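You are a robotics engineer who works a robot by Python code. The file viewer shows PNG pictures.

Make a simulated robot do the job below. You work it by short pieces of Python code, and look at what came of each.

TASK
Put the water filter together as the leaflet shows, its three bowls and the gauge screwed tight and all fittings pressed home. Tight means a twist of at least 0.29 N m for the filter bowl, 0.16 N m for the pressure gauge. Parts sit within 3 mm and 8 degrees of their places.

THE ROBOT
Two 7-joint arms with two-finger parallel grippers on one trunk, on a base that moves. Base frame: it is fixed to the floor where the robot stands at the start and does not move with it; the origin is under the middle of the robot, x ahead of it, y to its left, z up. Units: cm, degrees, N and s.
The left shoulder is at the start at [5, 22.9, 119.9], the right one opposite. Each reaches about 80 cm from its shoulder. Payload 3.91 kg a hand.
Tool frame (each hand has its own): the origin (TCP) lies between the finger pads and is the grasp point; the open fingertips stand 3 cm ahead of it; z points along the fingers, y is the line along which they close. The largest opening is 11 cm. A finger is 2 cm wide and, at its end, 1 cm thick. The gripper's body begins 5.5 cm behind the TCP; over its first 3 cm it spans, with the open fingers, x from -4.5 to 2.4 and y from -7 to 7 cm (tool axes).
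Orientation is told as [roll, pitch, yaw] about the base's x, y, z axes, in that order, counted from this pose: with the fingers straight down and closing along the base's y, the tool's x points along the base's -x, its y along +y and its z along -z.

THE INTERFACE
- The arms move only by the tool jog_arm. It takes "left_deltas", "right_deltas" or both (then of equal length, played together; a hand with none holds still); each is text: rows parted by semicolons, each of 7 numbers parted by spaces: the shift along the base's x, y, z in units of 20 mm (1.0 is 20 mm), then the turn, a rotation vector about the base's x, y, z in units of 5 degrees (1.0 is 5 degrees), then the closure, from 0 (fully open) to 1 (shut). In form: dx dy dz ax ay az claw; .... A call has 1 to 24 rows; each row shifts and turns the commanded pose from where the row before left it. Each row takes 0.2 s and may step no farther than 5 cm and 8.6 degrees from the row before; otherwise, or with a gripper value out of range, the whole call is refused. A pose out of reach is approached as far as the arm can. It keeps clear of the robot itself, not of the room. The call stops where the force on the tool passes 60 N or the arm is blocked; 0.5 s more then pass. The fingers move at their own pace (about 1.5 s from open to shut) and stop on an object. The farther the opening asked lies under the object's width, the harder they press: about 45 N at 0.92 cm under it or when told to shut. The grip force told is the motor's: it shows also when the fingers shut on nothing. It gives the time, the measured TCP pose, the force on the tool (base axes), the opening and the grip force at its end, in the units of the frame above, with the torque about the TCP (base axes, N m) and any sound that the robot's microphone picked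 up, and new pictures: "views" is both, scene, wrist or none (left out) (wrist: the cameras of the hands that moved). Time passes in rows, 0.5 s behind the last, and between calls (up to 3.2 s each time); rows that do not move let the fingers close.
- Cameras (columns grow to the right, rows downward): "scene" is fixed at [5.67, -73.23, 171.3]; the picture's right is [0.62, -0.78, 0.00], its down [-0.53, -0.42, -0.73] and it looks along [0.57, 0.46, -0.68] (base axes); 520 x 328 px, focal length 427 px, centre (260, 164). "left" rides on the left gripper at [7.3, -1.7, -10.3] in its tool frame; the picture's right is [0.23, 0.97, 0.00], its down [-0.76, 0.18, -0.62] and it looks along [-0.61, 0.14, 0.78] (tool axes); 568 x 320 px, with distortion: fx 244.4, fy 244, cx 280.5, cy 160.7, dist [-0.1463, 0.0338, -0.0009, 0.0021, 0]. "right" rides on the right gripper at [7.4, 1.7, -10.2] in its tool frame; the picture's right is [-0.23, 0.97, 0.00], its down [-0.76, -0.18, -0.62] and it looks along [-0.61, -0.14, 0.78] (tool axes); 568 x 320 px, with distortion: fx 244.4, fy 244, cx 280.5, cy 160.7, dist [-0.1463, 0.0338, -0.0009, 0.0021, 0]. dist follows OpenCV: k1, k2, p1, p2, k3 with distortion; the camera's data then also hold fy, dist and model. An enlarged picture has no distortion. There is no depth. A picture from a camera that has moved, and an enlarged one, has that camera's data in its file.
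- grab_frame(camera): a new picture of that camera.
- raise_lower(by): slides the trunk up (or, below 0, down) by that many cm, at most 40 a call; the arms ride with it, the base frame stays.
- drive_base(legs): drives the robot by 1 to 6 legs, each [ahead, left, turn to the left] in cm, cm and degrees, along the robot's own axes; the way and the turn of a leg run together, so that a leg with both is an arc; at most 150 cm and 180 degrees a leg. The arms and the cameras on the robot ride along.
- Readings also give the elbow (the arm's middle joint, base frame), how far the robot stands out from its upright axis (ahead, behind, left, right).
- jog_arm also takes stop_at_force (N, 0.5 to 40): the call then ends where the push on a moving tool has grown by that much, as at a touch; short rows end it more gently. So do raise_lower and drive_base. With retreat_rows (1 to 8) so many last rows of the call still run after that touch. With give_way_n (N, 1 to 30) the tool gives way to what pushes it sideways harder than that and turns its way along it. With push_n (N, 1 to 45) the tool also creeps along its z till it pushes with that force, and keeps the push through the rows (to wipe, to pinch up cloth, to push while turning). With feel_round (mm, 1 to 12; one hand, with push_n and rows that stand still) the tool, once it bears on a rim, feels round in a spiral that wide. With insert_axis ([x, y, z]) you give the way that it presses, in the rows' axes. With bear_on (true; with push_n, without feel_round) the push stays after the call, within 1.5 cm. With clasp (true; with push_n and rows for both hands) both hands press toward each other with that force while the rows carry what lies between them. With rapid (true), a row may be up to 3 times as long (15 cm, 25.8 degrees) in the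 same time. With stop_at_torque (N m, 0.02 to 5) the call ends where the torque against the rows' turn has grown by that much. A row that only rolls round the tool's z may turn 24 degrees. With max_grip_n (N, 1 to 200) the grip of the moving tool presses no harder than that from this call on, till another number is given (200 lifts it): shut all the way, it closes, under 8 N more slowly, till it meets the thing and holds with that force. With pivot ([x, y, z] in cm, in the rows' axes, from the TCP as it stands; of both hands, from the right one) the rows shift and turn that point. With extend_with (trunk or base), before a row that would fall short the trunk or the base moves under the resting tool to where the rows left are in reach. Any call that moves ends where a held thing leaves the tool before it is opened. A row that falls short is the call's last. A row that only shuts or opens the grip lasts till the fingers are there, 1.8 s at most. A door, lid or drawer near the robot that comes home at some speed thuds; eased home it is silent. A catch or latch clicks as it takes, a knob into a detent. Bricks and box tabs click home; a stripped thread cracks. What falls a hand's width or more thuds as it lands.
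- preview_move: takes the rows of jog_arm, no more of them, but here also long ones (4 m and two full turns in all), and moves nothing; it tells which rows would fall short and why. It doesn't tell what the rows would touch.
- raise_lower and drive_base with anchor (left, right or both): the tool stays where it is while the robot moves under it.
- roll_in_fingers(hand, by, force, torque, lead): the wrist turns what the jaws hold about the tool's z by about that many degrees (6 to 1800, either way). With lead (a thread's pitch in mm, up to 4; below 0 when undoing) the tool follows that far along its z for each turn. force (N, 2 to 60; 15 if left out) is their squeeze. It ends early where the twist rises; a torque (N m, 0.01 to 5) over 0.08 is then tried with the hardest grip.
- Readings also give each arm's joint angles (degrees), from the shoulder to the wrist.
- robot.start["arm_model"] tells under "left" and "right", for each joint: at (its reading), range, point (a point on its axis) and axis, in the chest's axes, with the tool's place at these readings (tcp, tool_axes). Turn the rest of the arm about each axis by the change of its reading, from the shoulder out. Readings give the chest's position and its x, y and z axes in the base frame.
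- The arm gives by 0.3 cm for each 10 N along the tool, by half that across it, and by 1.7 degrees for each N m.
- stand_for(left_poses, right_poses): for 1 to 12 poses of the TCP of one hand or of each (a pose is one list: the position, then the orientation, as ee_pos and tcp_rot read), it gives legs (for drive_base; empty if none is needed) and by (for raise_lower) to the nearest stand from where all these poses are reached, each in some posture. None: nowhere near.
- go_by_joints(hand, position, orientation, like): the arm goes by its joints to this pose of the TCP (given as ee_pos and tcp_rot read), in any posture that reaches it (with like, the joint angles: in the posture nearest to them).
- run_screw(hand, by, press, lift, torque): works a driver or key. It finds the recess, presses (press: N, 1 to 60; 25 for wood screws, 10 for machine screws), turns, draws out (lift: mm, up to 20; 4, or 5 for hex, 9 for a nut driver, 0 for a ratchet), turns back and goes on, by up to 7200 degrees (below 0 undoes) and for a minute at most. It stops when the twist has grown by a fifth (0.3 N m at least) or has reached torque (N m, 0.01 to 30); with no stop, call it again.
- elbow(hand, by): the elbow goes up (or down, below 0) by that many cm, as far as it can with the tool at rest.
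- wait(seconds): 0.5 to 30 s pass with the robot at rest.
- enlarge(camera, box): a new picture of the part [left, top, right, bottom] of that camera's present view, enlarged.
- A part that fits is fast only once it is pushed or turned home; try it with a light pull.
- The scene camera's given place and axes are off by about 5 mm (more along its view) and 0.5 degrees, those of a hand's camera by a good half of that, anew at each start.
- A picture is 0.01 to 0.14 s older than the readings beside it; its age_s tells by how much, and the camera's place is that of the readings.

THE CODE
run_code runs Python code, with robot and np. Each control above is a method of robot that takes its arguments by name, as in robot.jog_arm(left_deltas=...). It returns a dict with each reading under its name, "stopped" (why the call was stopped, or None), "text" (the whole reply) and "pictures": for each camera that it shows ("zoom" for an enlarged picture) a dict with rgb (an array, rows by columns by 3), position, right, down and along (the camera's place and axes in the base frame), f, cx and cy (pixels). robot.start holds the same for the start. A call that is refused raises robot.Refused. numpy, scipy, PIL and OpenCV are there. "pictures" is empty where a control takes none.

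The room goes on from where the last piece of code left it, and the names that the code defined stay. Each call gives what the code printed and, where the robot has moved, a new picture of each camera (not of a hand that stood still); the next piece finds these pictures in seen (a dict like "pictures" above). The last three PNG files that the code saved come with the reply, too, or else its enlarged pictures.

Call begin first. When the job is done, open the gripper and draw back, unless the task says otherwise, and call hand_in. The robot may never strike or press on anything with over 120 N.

Request:
begin()

```text
The code runs in /workdir/runs/start0.
t: 0.0
left_ee_pos: [34.9, 5.2, 114.82]
left_tcp_rot: [0.0, -0.1, -0.1]
left_ft_force: [0.4, -0.1, 0.2]
left_moment: [-0.04, -0.03, 0.01]
left_width: 11.02
left_gripper_force: 0.1
left_joint angles: [157.4, 8.2, -136.8, 112.2, 155.1, -58.6, 53.0]
left_elbow: [18.1, 26.11, 147.97]
right_ee_pos: [33.65, -24.53, 120.77]
right_tcp_rot: [0.1, 0.0, 0.0]
right_ft_force: [-0.2, -0.3, -0.6]
right_moment: [-0.01, 0.0, -0.02]
right_width: 10.98
right_gripper_force: 0.0
right_joint angles: [108.5, 59.0, -70.8, 118.0, -62.9, 115.2, -113.1]
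right_elbow: [21.43, -48.53, 125.89]
trunk travel left (down, up): [-41.9, 8.4]
robot x, y, heading: [0.43, -0.19, -0.1]
stands out: [39.7, 29.5, 32.5, 55.2]
chest position: [0.02, 0.04, 119.98]
chest axes: [[1.0, 0.0, 0.0], [0.0, 1.0, 0.0], [0.0, 0.0, 1.0]]
at 0 s; pictures: scene, right, left
```

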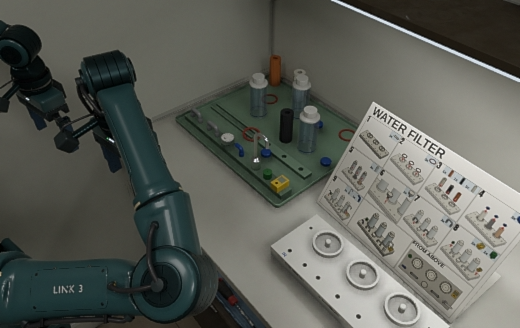

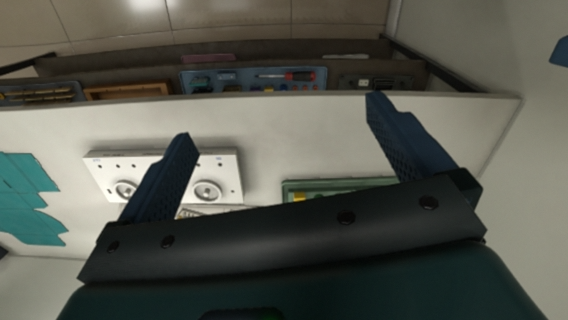

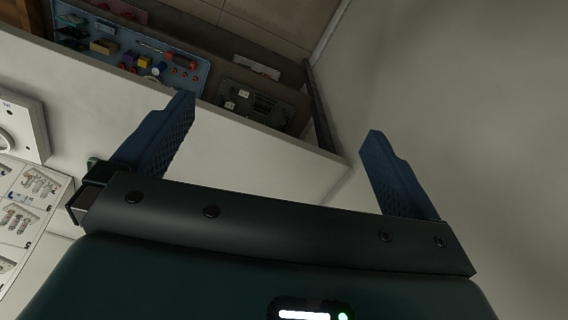

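```python
from PIL import Image
import cv2
print(robot.start.keys())
print(robot.start['arm_model'])
def save(p,name):
    Image.fromarray(p['rgb']).save(name)
r=robot.enlarge(camera='scene',box=[310,90,520,320]); save(r['pictures']['zoom'],'a.png'); print(r['text'])
print({k:(v if k!='rgb' else v.shape) for k,v in r['pictures']['zoom'].items()})
r=robot.enlarge(camera='scene',box=[170,45,370,215]); save(r['pictures']['zoom'],'b.png')
r=robot.enlarge(camera='scene',box=[260,200,460,328]); save(r['pictures']['zoom'],'c.png')
```

```text
dict_keys(['stopped', 'text', 't', 'left_ee_pos', 'left_tcp_rot', 'left_ft_force', 'left_moment', 'left_width', 'left_gripper_force', 'left_joint angles', 'left_elbow', 'right_ee_pos', 'right_tcp_rot', 'right_ft_force', 'right_moment', 'right_width', 'right_gripper_force', 'right_joint angles', 'right_elbow', 'trunk travel left (down, up)', 'robot x, y, heading', 'stands out', 'chest position', 'chest axes', 'pictures', 'arm_model'])
{'left': {'at': [157.44, 8.18, -136.76, 112.2, 155.13, -58.57, 53.02], 'range': [[-66.0, 170.0], [-23.0, 147.0], [-147.0, 147.0], [2.0, 144.0], [-164.0, 164.0], [-115.0, 115.0], [-172.0, 172.0]], 'point': [[5.0, 16.46, 0.0], [5.0, 22.9, 0.0], [8.53, 24.22, 8.5], [18.19, 25.96, 27.96], [24.37, 19.16, 24.51], [34.85, 5.26, 13.88], [34.86, 5.26, 8.38]], 'axis': [[0.0, -1.0, 0.0], [-0.9235, 0.0, 0.3837], [-0.3797, -0.1424, -0.9141], [0.5929, 0.7211, -0.3586], [-0.514, 0.6816, 0.5207], [-0.7986, -0.6019, -0.0005], [-0.001, 0.0004, 1.0]], 'slides': [False, False, False, False, False, False, False], 'tcp': [34.87, 5.25, -5.12], 'tool_axes': [[-1.0, -0.0005, -0.001], [-0.0005, 1.0, -0.0004], [0.001, -0.0004, -1.0]]}, 'right': {'at': [108.54, 58.97, -70.77, 117.97, -62.91, 115.16, -113.1], 'range': [[-66.0, 170.0], [-23.0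, 147.0], [-147.0, 147.0], [2.0, 144.0], [-164.0, 164.0], [-115.0, 115.0], [-172.0, 172.0]], 'point': [[5.0, -16.46, 0.0], [5.0, -22.9, 0.0], [9.55, -30.87, 1.52], [21.48, -48.49, 6.22], [26.38, -41.56, 11.13], [33.64, -24.59, 19.83], [33.64, -24.59, 14.33]], 'axis': [[0.0, -1.0, 0.0], [0.318, 0.0, -0.9481], [0.4888, -0.8569, 0.1639], [-0.5677, -0.1698, 0.8055], [0.3558, 0.8318, 0.4261], [-0.9194, 0.3932, 0.0002], [0.0002, 0.001, -1.0]], 'slides': [False, False, False, False, False, False, False], 'tcp': [33.64, -24.57, 0.83], 'tool_axes': [[-1.0, 0.0011, -0.0002], [0.0011, 1.0, 0.001], [0.0002, 0.001, -1.0]]}}
1.43 times; it has an f, cx and cy of its own
{'position': array([  5.67, -73.23, 171.3 ]), 'right': array([ 0.623 , -0.7822,  0.    ]), 'down': array([-0.5336, -0.425 , -0.7312]), 'along': array([ 0.5719,  0.4555, -0.6822]), 'f': 609.5, 'cx': 149.2, 'cy': 105.5, 'age_s': 0.106, 'rgb': (328, 520, 3)}
at 0 s; pictures: a.png, b.png, c.png
```

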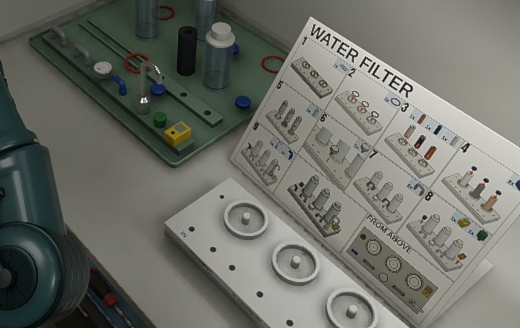

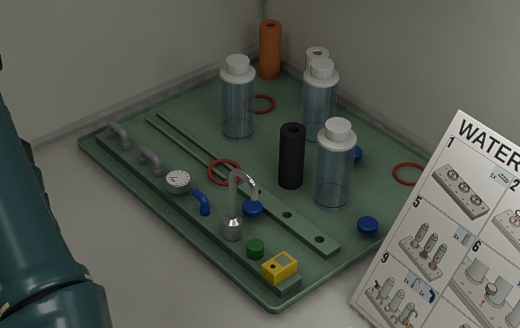

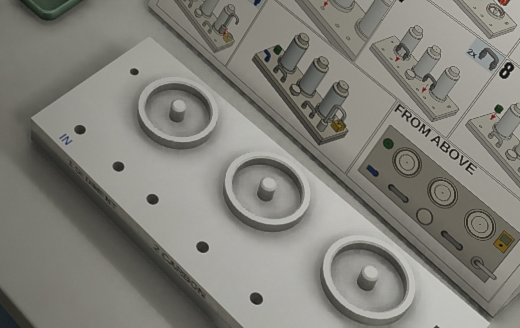

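```python
def zoom(cam,box,name,scale=2):
    r=robot.enlarge(camera=cam,box=box); p=r['pictures']['zoom']
    im=Image.fromarray(p['rgb']); 
    if scale!=1: im=im.resize((int(im.width*scale),int(im.height*scale)),Image.LANCZOS)
    im.save(name); return p
zoom('scene',[345,118,432,173],'a.png')
zoom('scene',[400,160,510,232],'b.png')
zoom('scene',[325,150,425,215],'c.png')
```

```text
at 0 s; pictures: a.png, b.png, c.png
```

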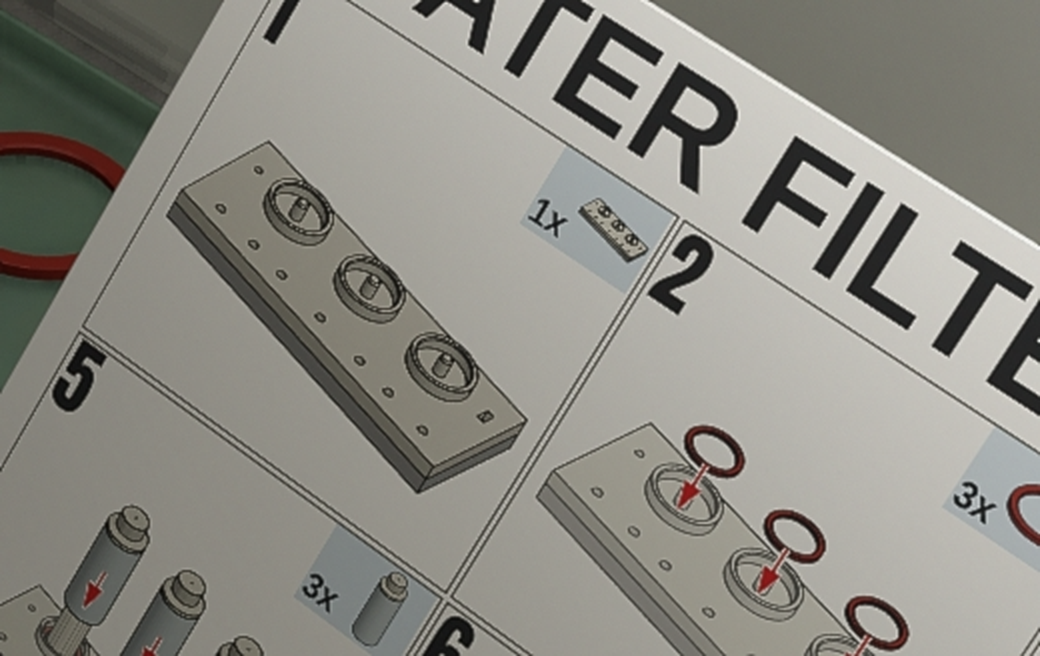

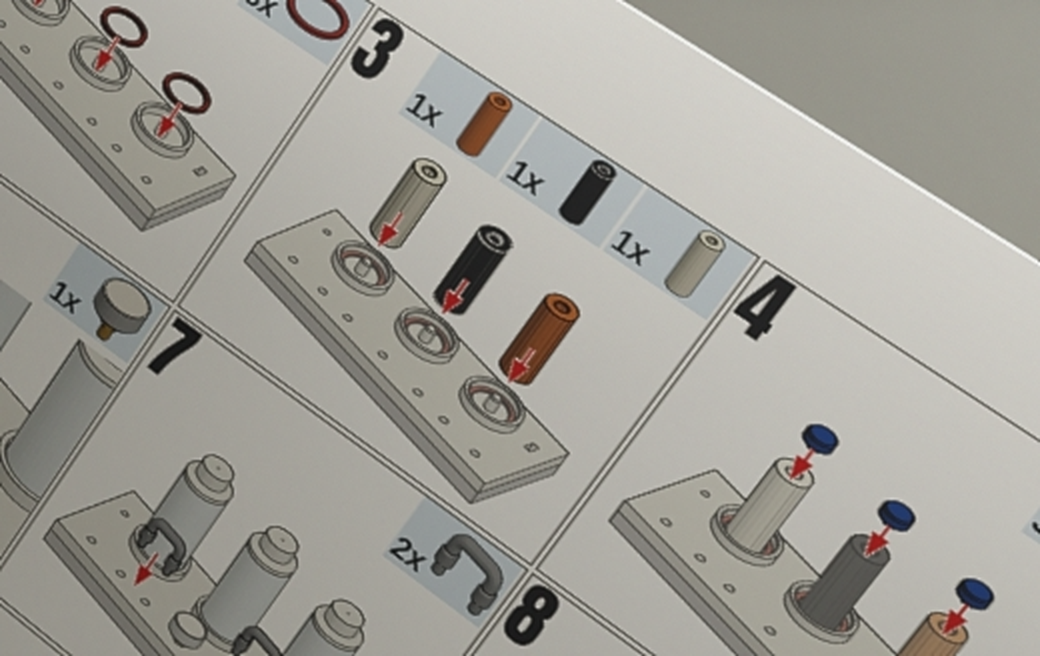

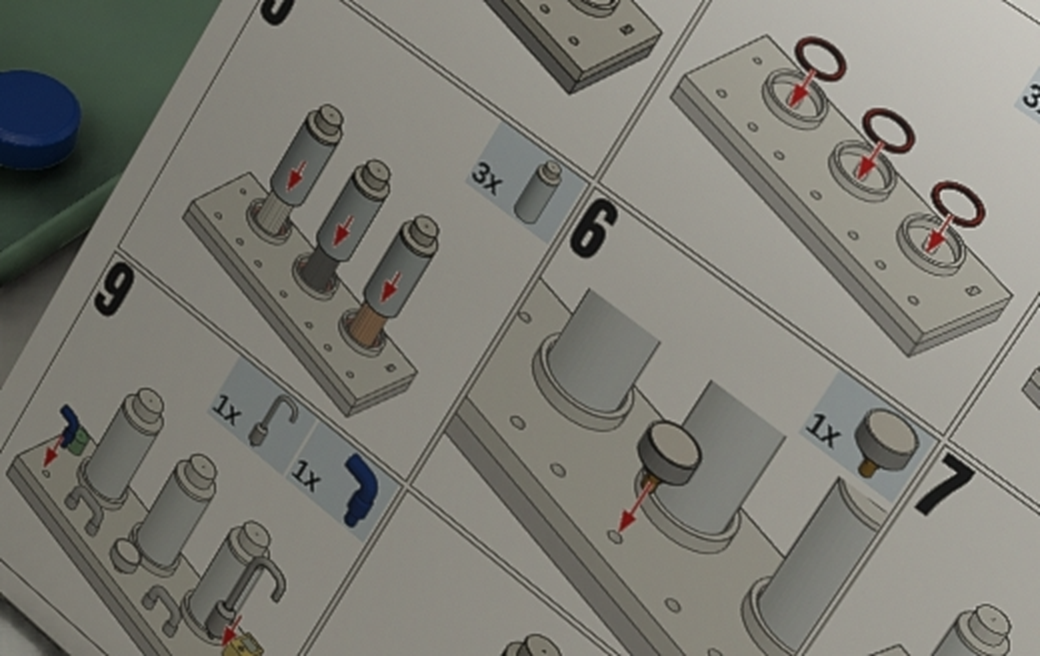

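```python
zoom('scene',[425,215,512,285],'a.png')
zoom('scene',[390,245,477,315],'b.png')
zoom('scene',[320,190,420,262],'c.png')
```

```text
at 0 s; pictures: a.png, b.png, c.png
```

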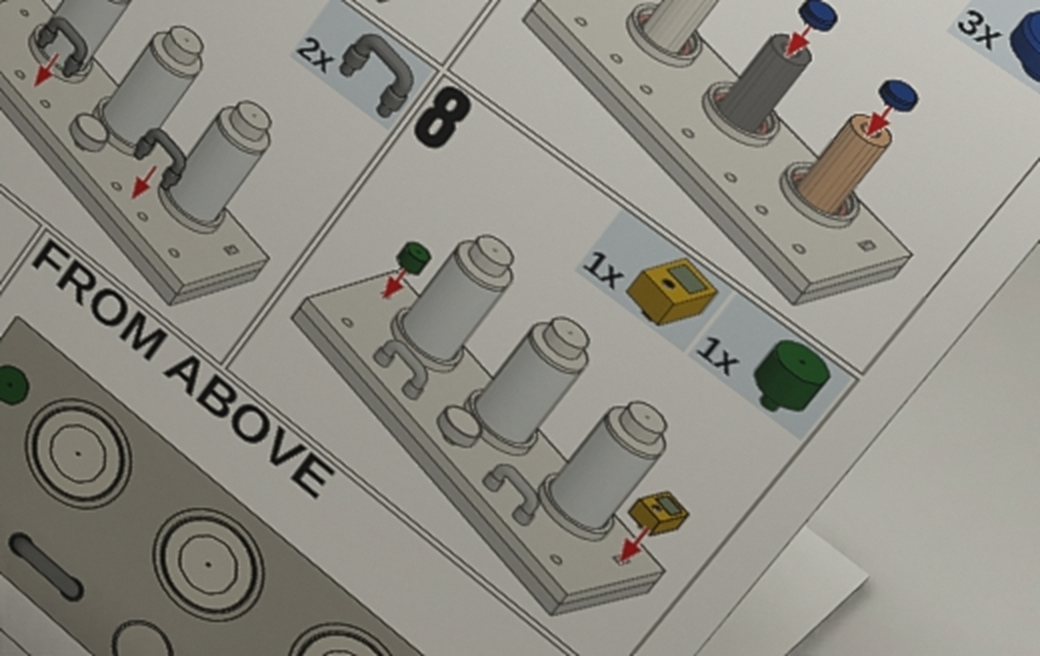

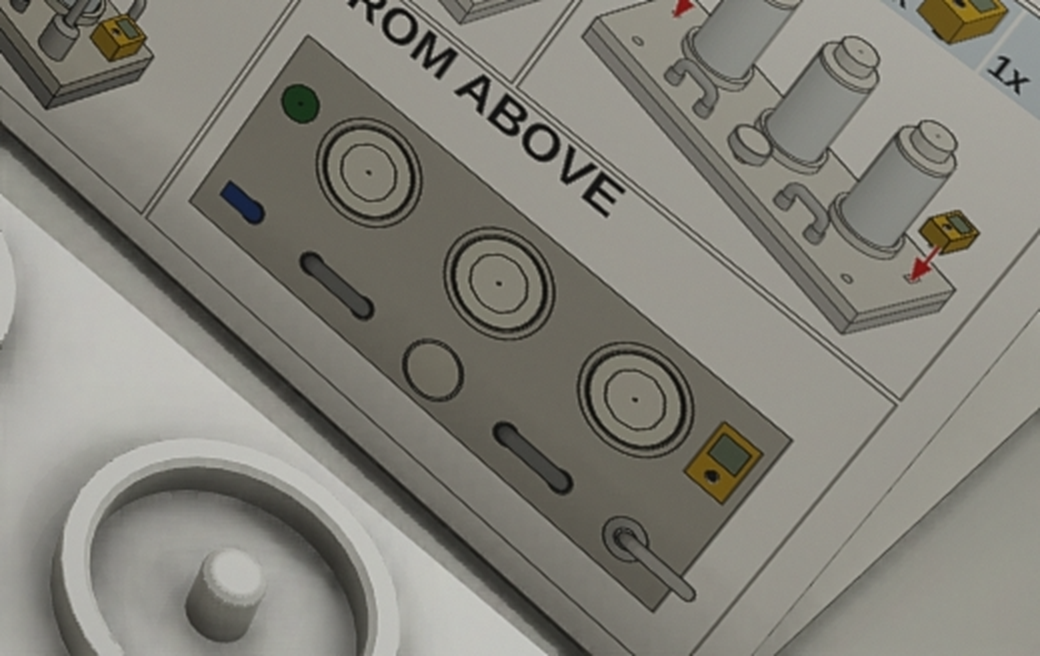

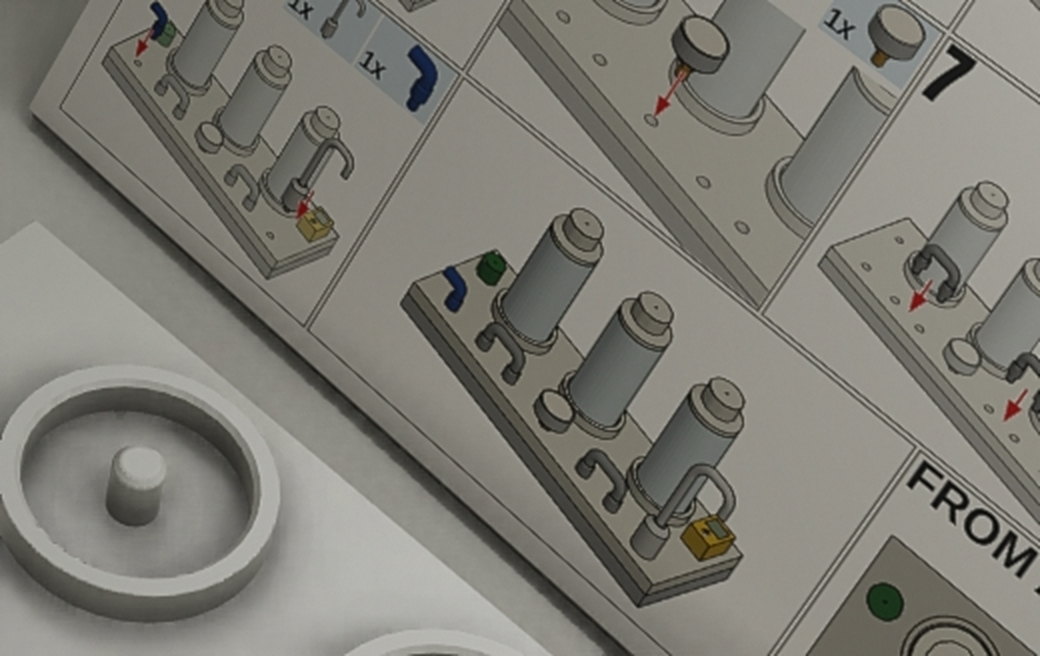

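```python
from scipy.spatial.transform import Rotation as Rot
np.set_printoptions(precision=2,suppress=True,linewidth=160)
S0=robot.start['pictures']
for k,p in S0.items(): print(k,{a:(b if a!='rgb' else b.shape) for a,b in p.items()})
def ray(p,u,v):
    if 'dist' in p and p['dist'] is not None:
        K=np.array([[p['f'],0,p['cx']],[0,p.get('fy',p['f']),p['cy']],[0,0,1]],float)
        x,y=cv2.undistortPointsIter(np.array([[[u,v]]],float),K,np.array(p['dist'],float),None,None,(3,100,1e-9))[0,0]
    else: x,y=(u-p['cx'])/p['f'],(v-p['cy'])/p['f']
    d=x*np.array(p['right'])+y*np.array(p['down'])+np.array(p['along'])
    return np.array(p['position'],float),d/np.linalg.norm(d)
def onz(p,u,v,z):
    o,d=ray(p,u,v); return o+d*(z-o[2])/d[2]
def tri(obs):
    A=np.zeros((3,3));b=np.zeros(3);rs=[]
    for p,u,v in obs:
        o,d=ray(p,u,v);M=np.eye(3)-np.outer(d,d);A+=M;b+=M@o;rs.append((o,M))
    X=np.linalg.solve(A,b)
    return X,[round(float(np.linalg.norm(M@(X-o))),2) for o,M in rs]
def proj(p,X):
    X=np.atleast_2d(np.array(X,float))-np.array(p['position'])
    x=X@np.array(p['right']);y=X@np.array(p['down']);z=X@np.array(p['along'])
    x=x/z;y=y/z
    if 'dist' in p and p['dist'] is not None:
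        k1,k2,p1,p2,k3=p['dist'];r2=x*x+y*y;rad=1+k1*r2+k2*r2*r2+k3*r2**3
        x,y=x*rad+2*p1*x*y+p2*(r2+2*x*x),y*rad+p1*(r2+2*y*y)+2*p2*x*y
    return np.stack([x*p['f']+p['cx'],y*p.get('fy',p['f'])+p['cy']],1)
sc=S0['scene'];rr=S0['right']
print(tri([(sc,270.5,246),(rr,237,149)]))
print(tri([(sc,327.5,241),(rr,207,191)]))
print(tri([(sc,277,208),(rr,282,181)]))
zoom('right',[60,120,260,233],'a.png')
zoom('right',[260,130,460,243],'b.png')
```

```text
scene {'position': array([  5.67, -73.23, 171.3 ]), 'right': array([ 0.62, -0.78,  0.  ]), 'down': array([-0.53, -0.42, -0.73]), 'along': array([ 0.57,  0.46, -0.68]), 'f': 427.4, 'cx': 260.0, 'cy': 164.0, 'age_s': 0.106, 'rgb': (328, 520, 3)}
right {'position': array([ 26.22, -22.77, 131.  ]), 'right': array([0.23, 0.97, 0.  ]), 'down': array([ 0.76, -0.18,  0.62]), 'along': array([ 0.61, -0.14, -0.78]), 'f': 244.4, 'cx': 280.5, 'cy': 160.7, 'fy': 244.0, 'dist': array([-0.15,  0.03, -0.  ,  0.  ,  0.  ]), 'model': 'radial', 'age_s': 0.051, 'rgb': (320, 568, 3)}
left {'position': array([ 27.48,   3.45, 125.02]), 'right': array([-0.23,  0.97, -0.  ]), 'down': array([0.76, 0.18, 0.62]), 'along': array([ 0.61,  0.14, -0.78]), 'f': 244.4, 'cx': 280.5, 'cy': 160.7, 'fy': 244.0, 'dist': array([-0.15,  0.03, -0.  ,  0.  ,  0.  ]), 'model': 'radial', 'age_s': 0.046, 'rgb': (320, 568, 3)}
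(array([ 53.25, -38.26,  90.03]), [0.28, 0.28])
(array([ 61.49, -48.38,  91.98]), [0.11, 0.11])
(array([ 65.14, -31.5 ,  88.45]), [0.17, 0.17])
at 0 s; pictures: a.png, b.png
```

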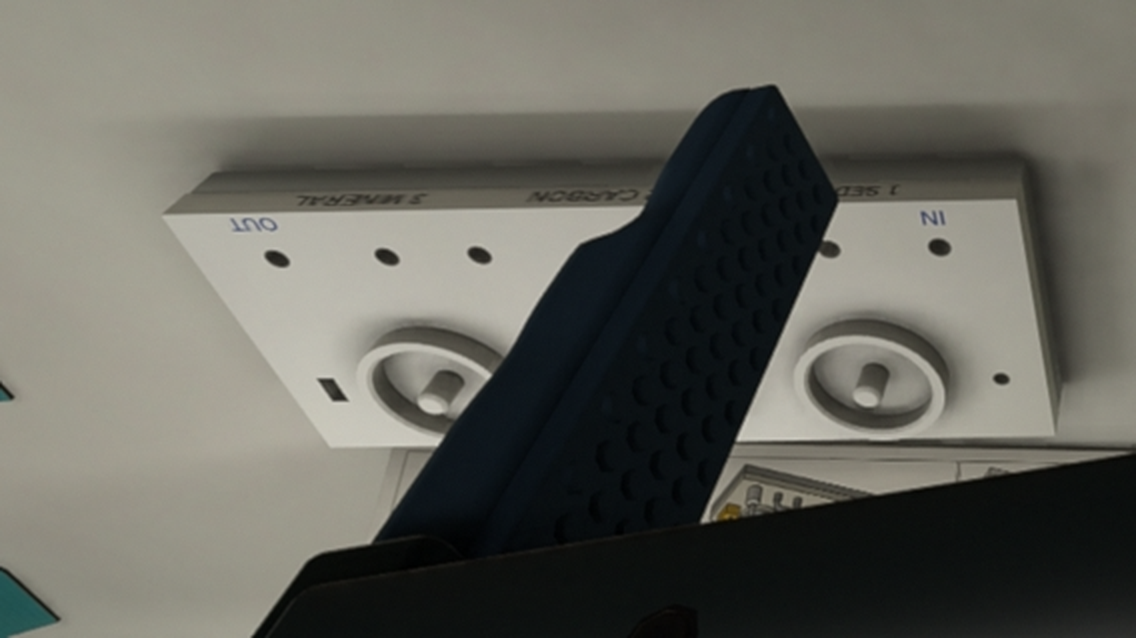

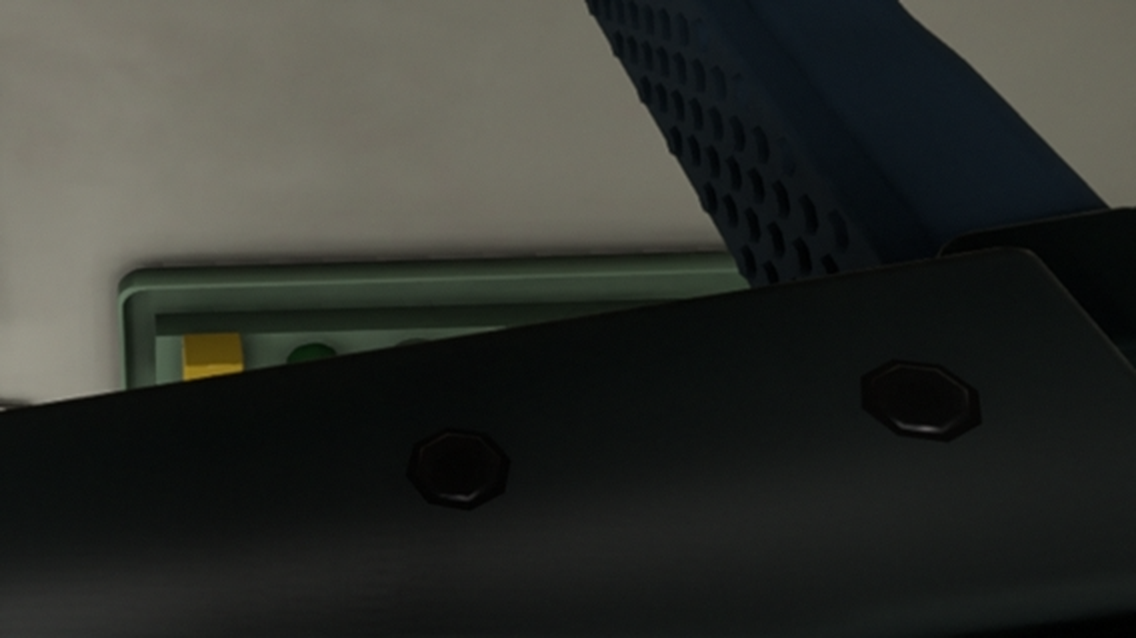

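```python
sc=robot.grab_frame(camera='scene')['pictures']['scene']; print({a:(b if a!='rgb' else b.shape) for a,b in sc.items()})
pts={'trayFL':(175,119,88.5),'trayFR':(277,208,88.5),'trayBL':(270,73,88.5),'leafBL':(318,204,87.5),'leafBR':(446,318,87.5),'cornerwall':(273,66,87.5),'manFL':(270.5,246,90),'manBL':(317,214,90),
's1':(327.5,243,90.5),'s2':(362.5,276,90.5),'s3':(401.5,310,90.5),'orange':(275,84,88),'white':(300,100,88),'black':(286,139,88),'b1':(258,112,88),'b2':(301,112,88),'b3':(308,149,88),
'r1':(271,99,88),'r2':(250,135,88),'r3':(347,135,88),'tblL':(148,116,87.5),'tblF':(200,250,87.5)}
for k,(u,v,z) in pts.items(): print(k,onz(sc,u,v,z))
print(onz(rr,521,96,87.5),onz(rr,200,99,87.5),onz(rr,10,110,87.5))
im=Image.fromarray(sc['rgb']).resize((1560,984),Image.LANCZOS); im.save('a.png')
```

```text
{'position': array([  5.67, -73.23, 171.3 ]), 'right': array([ 0.62, -0.78,  0.  ]), 'down': array([-0.53, -0.42, -0.73]), 'along': array([ 0.57,  0.46, -0.68]), 'f': 427.4, 'cx': 260.0, 'cy': 164.0, 'age_s': 0.106, 'rgb': (328, 520, 3)}
trayFL [74.65 16.49 88.5 ]
trayFR [ 64.89 -31.62  88.5 ]
trayBL [115.77   9.75  88.5 ]
leafBL [ 73.38 -38.67  87.5 ]
leafBR [ 63.34 -76.6   87.5 ]
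cornerwall [121.82  12.95  87.5 ]
manFL [ 53.59 -38.16  90.  ]
manBL [ 68.42 -41.31  90.  ]
s1 [ 62.18 -48.18  90.5 ]
s2 [ 59.44 -58.75  90.5 ]
s3 [ 57.33 -68.78  90.5 ]
orange [111.62   4.31  88.  ]
white [108.95  -8.37  88.  ]
black [ 89.18 -16.85  88.  ]
b1 [94.68 -1.5  88.  ]
b2 [103.48 -12.55  88.  ]
b3 [ 89.48 -24.69  88.  ]
r1 [103.28  -0.29  88.  ]
r2 [83.83 -7.04 88.  ]
r3 [102.45 -30.42  88.  ]
tblL [71.1  25.67 87.5 ]
tblF [ 43.77 -24.75  87.5 ]
[54.58 22.69 87.5 ] [ 41.53 -42.31  87.5 ] [ 31.8 -87.   87.5]
at 0 s; pictures: a.png
```

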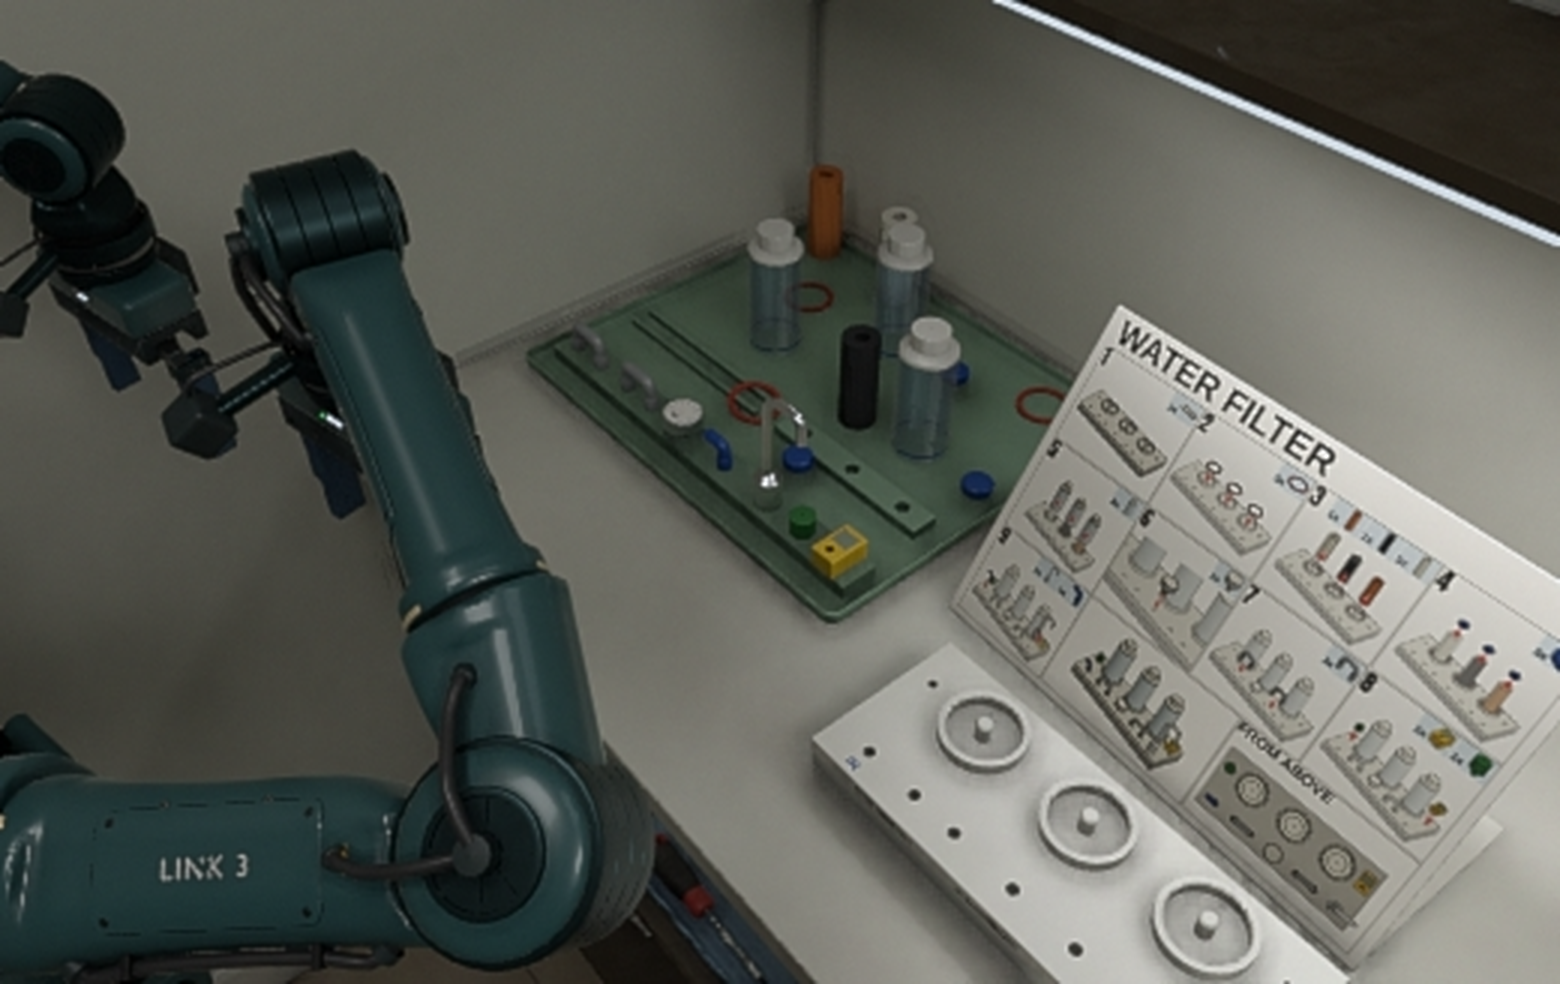

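```python
R0=np.diag([-1.,1,-1])
def Rm(rpy): return Rot.from_euler('xyz',rpy,degrees=True).as_matrix()@R0
def rpy_of(R): return Rot.from_matrix(R@R0).as_euler('xyz',degrees=True)
ST={k:v for k,v in robot.start.items()}
CL={'left':0.,'right':0.}
def upd(r):
    for k,v in r.items():
        if k not in('pictures',): ST[k]=v
    return r
def pos(h='right'): return np.array(ST[h+'_ee_pos'],float)
def rot(h='right'): return Rm(ST[h+'_tcp_rot'])
def show(h='right'):
    print(h,'t',ST['t'],'p',ST[h+'_ee_pos'],'rpy',ST[h+'_tcp_rot'],'F',ST[h+'_ft_force'],'M',ST[h+'_moment'],'w',ST[h+'_width'],'g',ST[h+'_gripper_force'],'| J',ST[h+'_joint angles'],'elb',ST[h+'_elbow'],'stop:',ST['stopped'])
def extra(r):
    ks=[k for k in r if k not in ('text','pictures','stopped')]
    out=[l for l in r['text'].split('\n') if not any(l.startswith(k+':') for k in robot.start.keys())]
    if out: print('  >>',' | '.join(out))
def fmt(rows): return '; '.join(' '.join('%.5f'%x for x in r) for r in rows)
def mkrows(dp,rv,claw,step=3.,astep=7.,n=None):
    dp=np.array(dp,float);rv=np.array(rv,float)
    if n is None: n=max(1,int(np.ceil(np.linalg.norm(dp)/step-1e-6)),int(np.ceil(np.linalg.norm(rv)/astep-1e-6)))
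    return [list(dp/n/2)+list(rv/n/5)+[claw] for i in range(n)]
def jog(rows,h='right',**kw):
    r=None
    for i in range(0,len(rows),24):
        r=upd(robot.jog_arm(**{h+'_deltas':fmt(rows[i:i+24])},**kw)); CL[h]=rows[min(i+23,len(rows)-1)][6]
        extra(r)
        if r['stopped']: print('STOPPED:',r['stopped']); break
    return r
def torows(p=None,R=None,h='right',claw=None,step=3.,astep=7.):
    dp=np.zeros(3) if p is None else np.array(p,float)-pos(h)
    if R is None: rv=np.zeros(3)
    else:
        R=np.array(R,float)
        if R.ndim==1: R=Rm(R)
        rv=Rot.from_matrix(R@rot(h).T).as_rotvec(degrees=True)
    return mkrows(dp,rv,CL[h] if claw is None else claw,step,astep)
def go(p=None,R=None,h='right',claw=None,step=3.,astep=7.,**kw):
    return jog(torows(p,R,h,claw,step,astep),h,**kw)
def rel(dp,rv=(0,0,0),h='right',claw=None,step=3.,astep=7.,n=None,**kw):
    return jog(mkrows(dp,rv,CL[h] if claw is None else claw,step,astep,n),h,**kw)
def prev(p=None,R=None,h='right'):
    rows=torows(p,R,h,None,4.9,8.5)
    if len(rows)>24:
        a=np.array(rows);rows=[list(a[0,:6]*len(a)/24)+[a[0,6]]]*24
    r=robot.preview_move(**{h+'_deltas':fmt(rows)}); print(r['text']); return r
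def pic(c='right'): return robot.grab_frame(camera=c)['pictures'][c]
prev([45,-24,125],[0,-60,0])
```

```text
every row is in reach
at 0 s; pictures: scene
```

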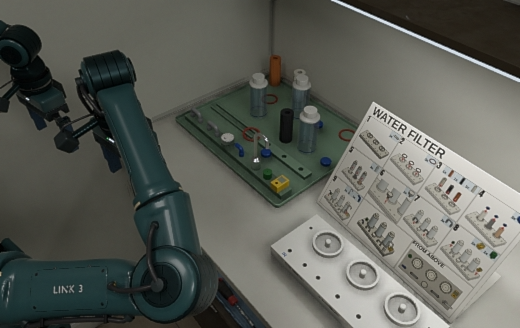

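```python
r=go([55,-22,130],[0,-55,0]); show(); print(r['text'])
pA=pic(); Image.fromarray(pA['rgb']).resize((1704,960),Image.LANCZOS).save('a.png')
```

```text
>> right joints allow a turn about the tool's z of: [320.0, -50.0]
right t 2.1 p [54.97, -21.69, 130.17] rpy [-0.3, -55.2, -0.1] F [0.2, -0.5, 0.0] M [-0.02, 0.03, 0.0] w 10.98 g 0.1 | J [115.8, 49.2, -82.5, 104.7, -112.4, 80.7, -123.9] elb [24.35, -44.85, 129.55] stop: None
t: 2.1
left_ee_pos: [34.91, 5.23, 114.82]
left_tcp_rot: [0.0, -0.1, -0.1]
left_ft_force: [0.0, 0.1, -0.7]
left_moment: [-0.02, -0.01, 0.02]
left_width: 11.02
left_gripper_force: 0.0
left_joint angles: [157.5, 8.2, -136.8, 112.2, 155.1, -58.6, 53.0]
left_elbow: [18.27, 25.79, 147.76]
right_ee_pos: [54.97, -21.69, 130.17]
right_tcp_rot: [-0.3, -55.2, -0.1]
right_ft_force: [0.2, -0.5, 0.0]
right_moment: [-0.02, 0.03, 0.0]
right_width: 10.98
right_gripper_force: 0.1
right_joint angles: [115.8, 49.2, -82.5, 104.7, -112.4, 80.7, -123.9]
right_elbow: [24.35, -44.85, 129.55]
right joints allow a turn about the tool's z of: [320.0, -50.0]
trunk travel left (down, up): [-41.9, 8.4]
robot x, y, heading: [0.43, -0.19, -0.1]
stands out: [58.0, 29.5, 32.5, 51.5]
chest position: [0.03, 0.07, 119.96]
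chest axes: [[1.0, 0.0, -0.0001], [0.0, 1.0, -0.0003], [0.0001, 0.0003, 1.0]]
at 2 s; pictures: scene, right, a.png
```

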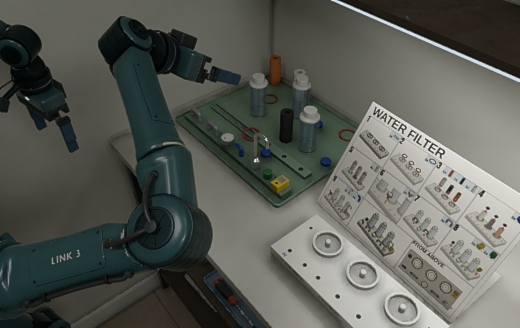

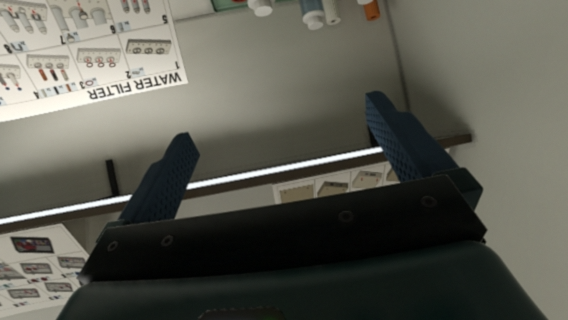

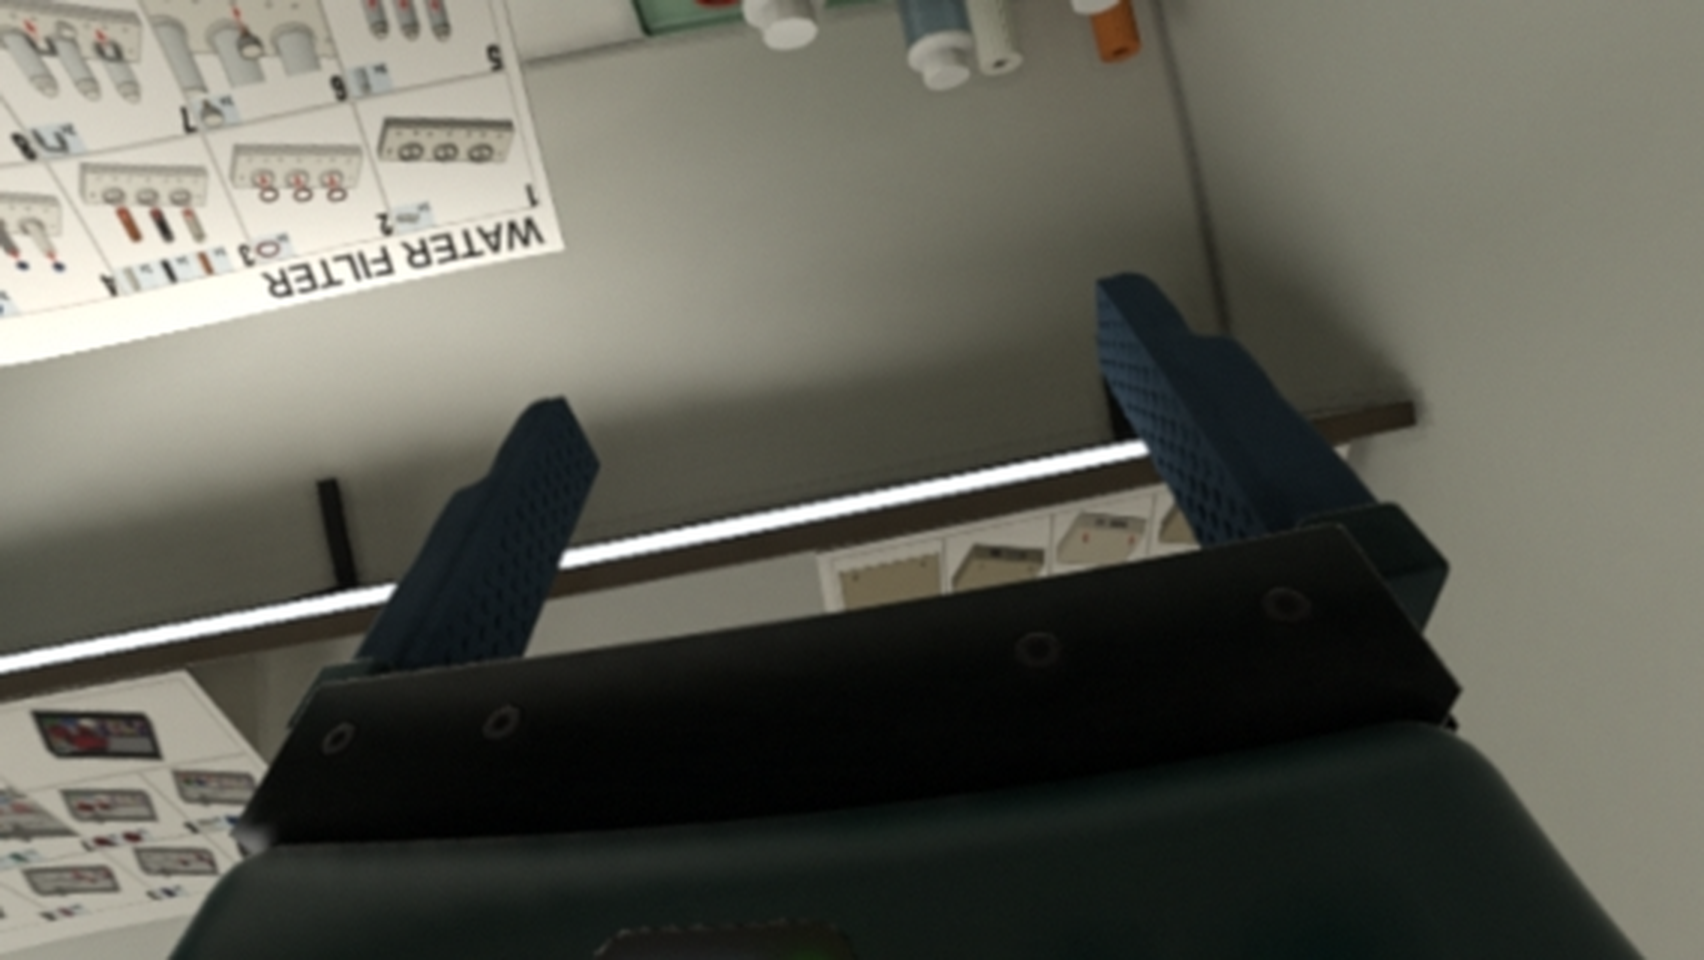

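```python
print(tri([(sc,373,102),(pA,187.5,83)]),'leaf top')
print(tri([(sc,275.5,58),(pA,373,16)]),'orange top')
print(tri([(sc,300,72),(pA,333,21)]),'white top')
print(tri([(sc,310,109),(pA,263,11)]),'bowl3 top')
o1,a=ray(sc,335,1);_,b=ray(sc,518,79);n1=np.cross(a,b)
for uv in [(10,220),(100,203),(200,184),(375,151)]:
    o,d=ray(pA,*uv);t=(o1-o)@n1/(d@n1);print('strip',o+t*d)
for uv in [(400,0),(386,33),(300,43),(60,55)]: print('floor',onz(rr,*uv,0))
sc2=pic('scene')
print(onz(sc2,109,138,87.5),onz(sc2,207,261,87.5))
zoom('scene',[90,110,260,320],'b.png')
```

```text
(array([ 87.35, -42.08, 113.58]), [0.07, 0.07]) leaf top
(array([109.07,   2.4 ,  99.62]), [0.42, 0.42]) orange top
(array([107.08,  -8.8 ,  99.6 ]), [0.25, 0.25]) white top
(array([ 88.48, -24.63, 102.96]), [0.07, 0.07]) bowl3 top
strip [ 75.89 -82.97 133.95]
strip [ 80.47 -62.58 133.86]
strip [ 85.05 -42.17 133.77]
strip [ 92.24  -8.1  133.86]
floor [44.98 31.61  0.  ]
floor [59.38 24.45  0.  ]
floor [ 55.65 -19.38   0.  ]
floor [  24.47 -151.3     0.  ]
[56.16 26.34 87.5 ] [ 42.58 -28.17  87.5 ]
at 2 s; pictures: b.png
```

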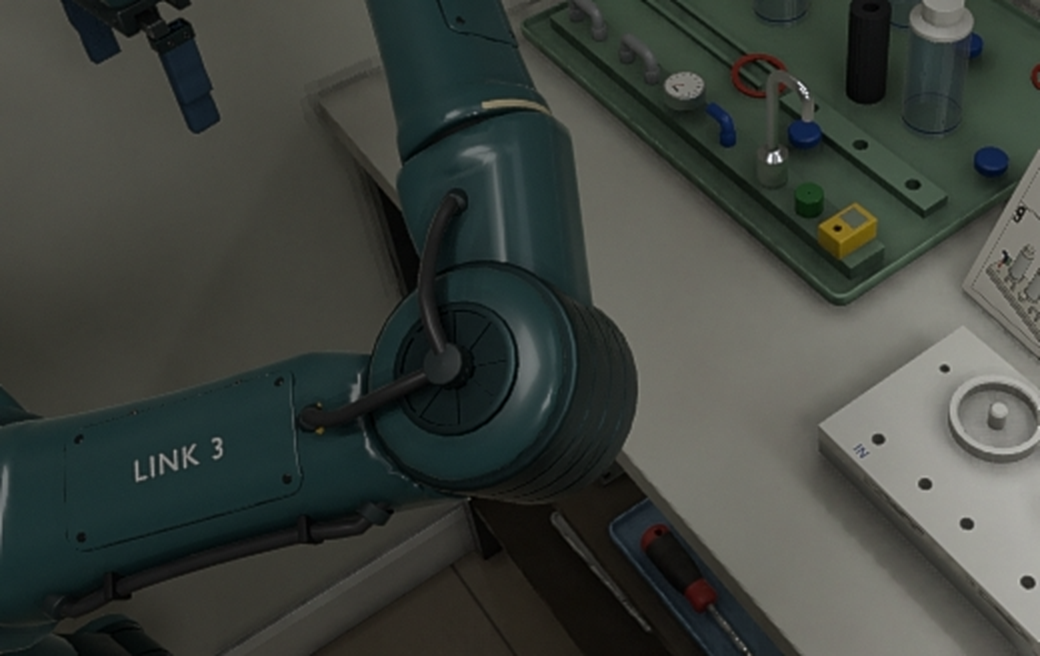

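```python
TH=-12.4
U=np.array([np.cos(np.radians(TH)),np.sin(np.radians(TH)),0]);V=np.array([-U[1],U[0],0]);Z=np.array([0,0,1.])
def W(u,v,z): return u*U+v*V+z*Z
def T(p): p=np.array(p,float); return np.array([p@U,p@V,p[2]])
def sf(h,poses):
    r=robot.stand_for(**{h+'_poses':[list(map(float,p)) for p in poses]})
    print(h,poses[0],'->',r['text'])
    return r
for h in ['left','right']:
    for pit in [0,-20,-40]:
        sf(h,[[109,2.4,97,0,pit,TH]])
        sf(h,[[101.5,-30,90.5,0,pit,TH]])
    sf(h,[[62,-48,95,0,0,TH],[57,-69,95,0,0,TH],[57,-69,120,0,0,TH]])
```

```text
left [109, 2.4, 97, 0, 0, -12.4] -> legs: None
by: None
left [101.5, -30, 90.5, 0, 0, -12.4] -> legs: None
by: None
left [109, 2.4, 97, 0, -20, -12.4] -> legs: None
by: None
left [101.5, -30, 90.5, 0, -20, -12.4] -> legs: [[15.0, -22.5, 0.0], [0.0, 0.0, -90.0]]
by: -10.0
left [109, 2.4, 97, 0, -40, -12.4] -> legs: None
by: None
left [101.5, -30, 90.5, 0, -40, -12.4] -> legs: [[15.0, -30.0, 0.0], [0.0, 0.0, -60.0]]
by: -10.0
left [62, -48, 95, 0, 0, -12.4] -> legs: [[7.5, -60.0, 0.0], [0.0, 0.0, -30.0]]
by: 0.0
right [109, 2.4, 97, 0, 0, -12.4] -> legs: None
by: None
right [101.5, -30, 90.5, 0, 0, -12.4] -> legs: None
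by: None
right [109, 2.4, 97, 0, -20, -12.4] -> legs: None
by: None
right [101.5, -30, 90.5, 0, -20, -12.4] -> legs: [[15.0, -22.5, 0.0], [0.0, 0.0, 60.0]]
by: -10.0
right [109, 2.4, 97, 0, -40, -12.4] -> legs: None
by: None
right [101.5, -30, 90.5, 0, -40, -12.4] -> legs: [[15.0, -15.0, 0.0], [0.0, 0.0, 60.0]]
by: -10.0
right [62, -48, 95, 0, 0, -12.4] -> legs: [[15.0, -22.5, 0.0]]
by: 0.0
at 2 s; pictures: scene
```

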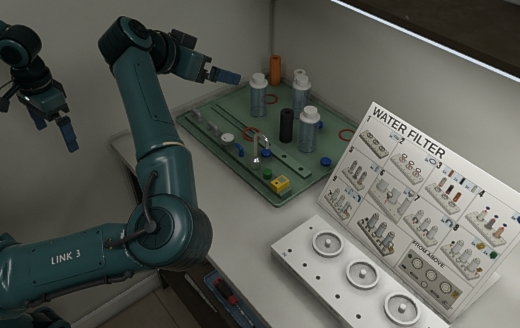

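```python
def sfq(h,poses):
    r=robot.stand_for(**{h+'_poses':[list(map(float,p)) for p in poses]})
    return r['legs'],r['by']
for nm,P in [('orange',[109,2.4,97]),('white',[107,-8.8,97]),('ring1',[103,-0.3,91]),('ring3',[101.5,-30,91])]:
    for h in ['left','right']:
        for pit in [-30,-45,-60,-80]:
            for yaw in [0,15]:
                a=sfq(h,[P+[0,pit,yaw]])
                if a[0] is not None: print(nm,h,pit,yaw,a)
```

```text
orange left -60 0 ([[15.0, 0.0, 0.0], [0.0, 0.0, -60.0]], -10.0)
orange left -60 15 ([[15.0, -7.5, 0.0], [0.0, 0.0, -60.0]], -10.0)
orange left -80 0 ([[15.0, 0.0, 0.0], [0.0, 0.0, -60.0]], -20.0)
orange left -80 15 ([[15.0, -7.5, 0.0], [0.0, 0.0, -60.0]], -20.0)
orange right -45 0 ([[15.0, 0.0, 0.0], [0.0, 0.0, 90.0]], -10.0)
orange right -60 0 ([[15.0, 0.0, 0.0], [0.0, 0.0, 60.0]], -10.0)
orange right -60 15 ([[15.0, 0.0, 0.0], [0.0, 0.0, 60.0]], -10.0)
orange right -80 0 ([[15.0, 0.0, 0.0], [0.0, 0.0, 60.0]], -20.0)
orange right -80 15 ([[15.0, 0.0, 0.0], [0.0, 0.0, 60.0]], -20.0)
white left -45 0 ([[15.0, -15.0, 0.0], [0.0, 0.0, -60.0]], -10.0)
white left -45 15 ([[15.0, -15.0, 0.0], [0.0, 0.0, -60.0]], -10.0)
white left -60 0 ([[15.0, -15.0, 0.0], [0.0, 0.0, -60.0]], -10.0)
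white left -60 15 ([[15.0, -15.0, 0.0], [0.0, 0.0, -60.0]], -10.0)
white left -80 0 ([[15.0, -15.0, 0.0], [0.0, 0.0, -60.0]], -20.0)
white left -80 15 ([[15.0, -15.0, 0.0], [0.0, 0.0, -60.0]], -20.0)
white right -45 0 ([[15.0, 0.0, 0.0], [0.0, 0.0, 60.0]], -10.0)
white right -45 15 ([[15.0, -7.5, 0.0], [0.0, 0.0, 60.0]], -10.0)
white right -60 0 ([[15.0, 0.0, 0.0], [0.0, 0.0, 60.0]], -10.0)
white right -60 15 ([[15.0, -7.5, 0.0], [0.0, 0.0, 60.0]], -10.0)
white right -80 0 ([[15.0, 0.0, 0.0], [0.0, 0.0, 60.0]], -20.0)
white right -80 15 ([[15.0, -7.5, 0.0], [0.0, 0.0, 60.0]], -20.0)
ring1 left -30 0 ([[15.0, -7.5, 0.0], [0.0, 0.0, -60.0]], -10.0)
ring1 left -30 15 ([[15.0, -7.5, 0.0], [0.0, 0.0, -60.0]], -10.0)
ring1 left -45 0 ([[15.0, -7.5, 0.0], [0.0, 0.0, -60.0]], -10.0)
ring1 left -45 15 ([[15.0, -7.5, 0.0], [0.0, 0.0, -60.0]], -10.0)
ring1 left -60 0 ([[15.0, -7.5, 0.0], [0.0, 0.0, -60.0]], -20.0)
ring1 left -60 15 ([[15.0, -7.5, 0.0], [0.0, 0.0, -60.0]], -20.0)
ring1 left -80 0 ([[15.0, 0.0, 0.0], [0.0, 0.0, -60.0]], -20.0)
ring1 left -80 15 ([[15.0, -7.5, 0.0], [0.0, 0.0, -60.0]], -20.0)
ring1 right -30 0 ([[15.0, 0.0, 0.0], [0.0, 0.0, 60.0]], -10.0)
ring1 right -30 15 ([[15.0, 0.0, 0.0], [0.0, 0.0, 60.0]], -10.0)
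ring1 right -45 0 ([[15.0, 0.0, 0.0], [0.0, 0.0, 60.0]], -10.0)
ring1 right -45 15 ([[15.0, 0.0, 0.0], [0.0, 0.0, 60.0]], -10.0)
ring1 right -60 0 ([[15.0, 0.0, 0.0], [0.0, 0.0, 60.0]], -20.0)
ring1 right -60 15 ([[15.0, 0.0, 0.0], [0.0, 0.0, 60.0]], -20.0)
ring1 right -80 0 ([[15.0, 0.0, 0.0], [0.0, 0.0, 60.0]], -20.0)
ring1 right -80 15 ([[15.0, 0.0, 0.0], [0.0, 0.0, 60.0]], -20.0)
ring3 left -30 0 ([[15.0, -30.0, 0.0], [0.0, 0.0, -60.0]], -10.0)
ring3 left -30 15 ([[15.0, -30.0, 0.0], [0.0, 0.0, -60.0]], -10.0)
ring3 left -45 0 ([[15.0, -30.0, 0.0], [0.0, 0.0, -60.0]], -10.0)
ring3 left -45 15 ([[15.0, -30.0, 0.0], [0.0, 0.0, -60.0]], -10.0)
ring3 left -60 0 ([[15.0, -30.0, 0.0], [0.0, 0.0, -60.0]], -10.0)
ring3 left -60 15 ([[15.0, -30.0, 0.0], [0.0, 0.0, -60.0]], -20.0)
ring3 left -80 0 ([[15.0, -22.5, 0.0], [0.0, 0.0, -60.0]], -20.0)
ring3 left -80 15 ([[15.0, -30.0, 0.0], [0.0, 0.0, -60.0]], -20.0)
ring3 right -30 0 ([[15.0, -15.0, 0.0], [0.0, 0.0, 60.0]], -10.0)
ring3 right -30 15 ([[15.0, -22.5, 0.0], [0.0, 0.0, 60.0]], -10.0)
ring3 right -45 0 ([[15.0, -22.5, 0.0], [0.0, 0.0, 60.0]], -10.0)
ring3 right -45 15 ([[15.0, -22.5, 0.0], [0.0, 0.0, 60.0]], -10.0)
ring3 right -60 0 ([[15.0, -15.0, 0.0], [0.0, 0.0, 60.0]], -10.0)
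ring3 right -60 15 ([[15.0, -22.5, 0.0], [0.0, 0.0, 60.0]], -10.0)
ring3 right -80 0 ([[15.0, -15.0, 0.0], [0.0, 0.0, 60.0]], -10.0)
ring3 right -80 15 ([[15.0, -15.0, 0.0], [0.0, 0.0, 60.0]], -20.0)
at 2 s; pictures: scene
```

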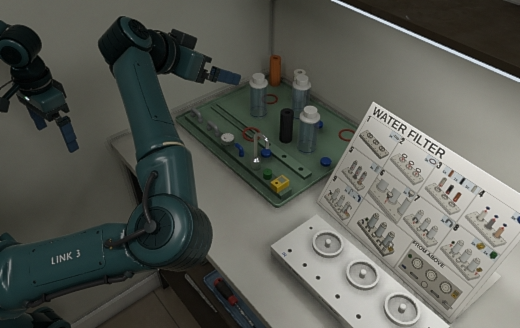

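```python
r=go([66,-10,122],[0,-18,0]); show()
pB=pic(); Image.fromarray(pB['rgb'][::-1,::-1]).resize((1704,960),Image.LANCZOS).save('a.png')
```

```text
>> right joints allow a turn about the tool's z of: [320.0, -10.0]
right t 4.2 p [66.26, -10.12, 121.5] rpy [0.6, -17.7, -0.2] F [0.5, -0.1, 0.2] M [0.0, -0.01, 0.02] w 10.98 g 0.1 | J [108.5, 1.3, -85.3, 27.3, -93.4, 92.7, -153.9] elb [34.21, -21.61, 130.05] stop: None
at 4 s; pictures: scene, right, a.png
```

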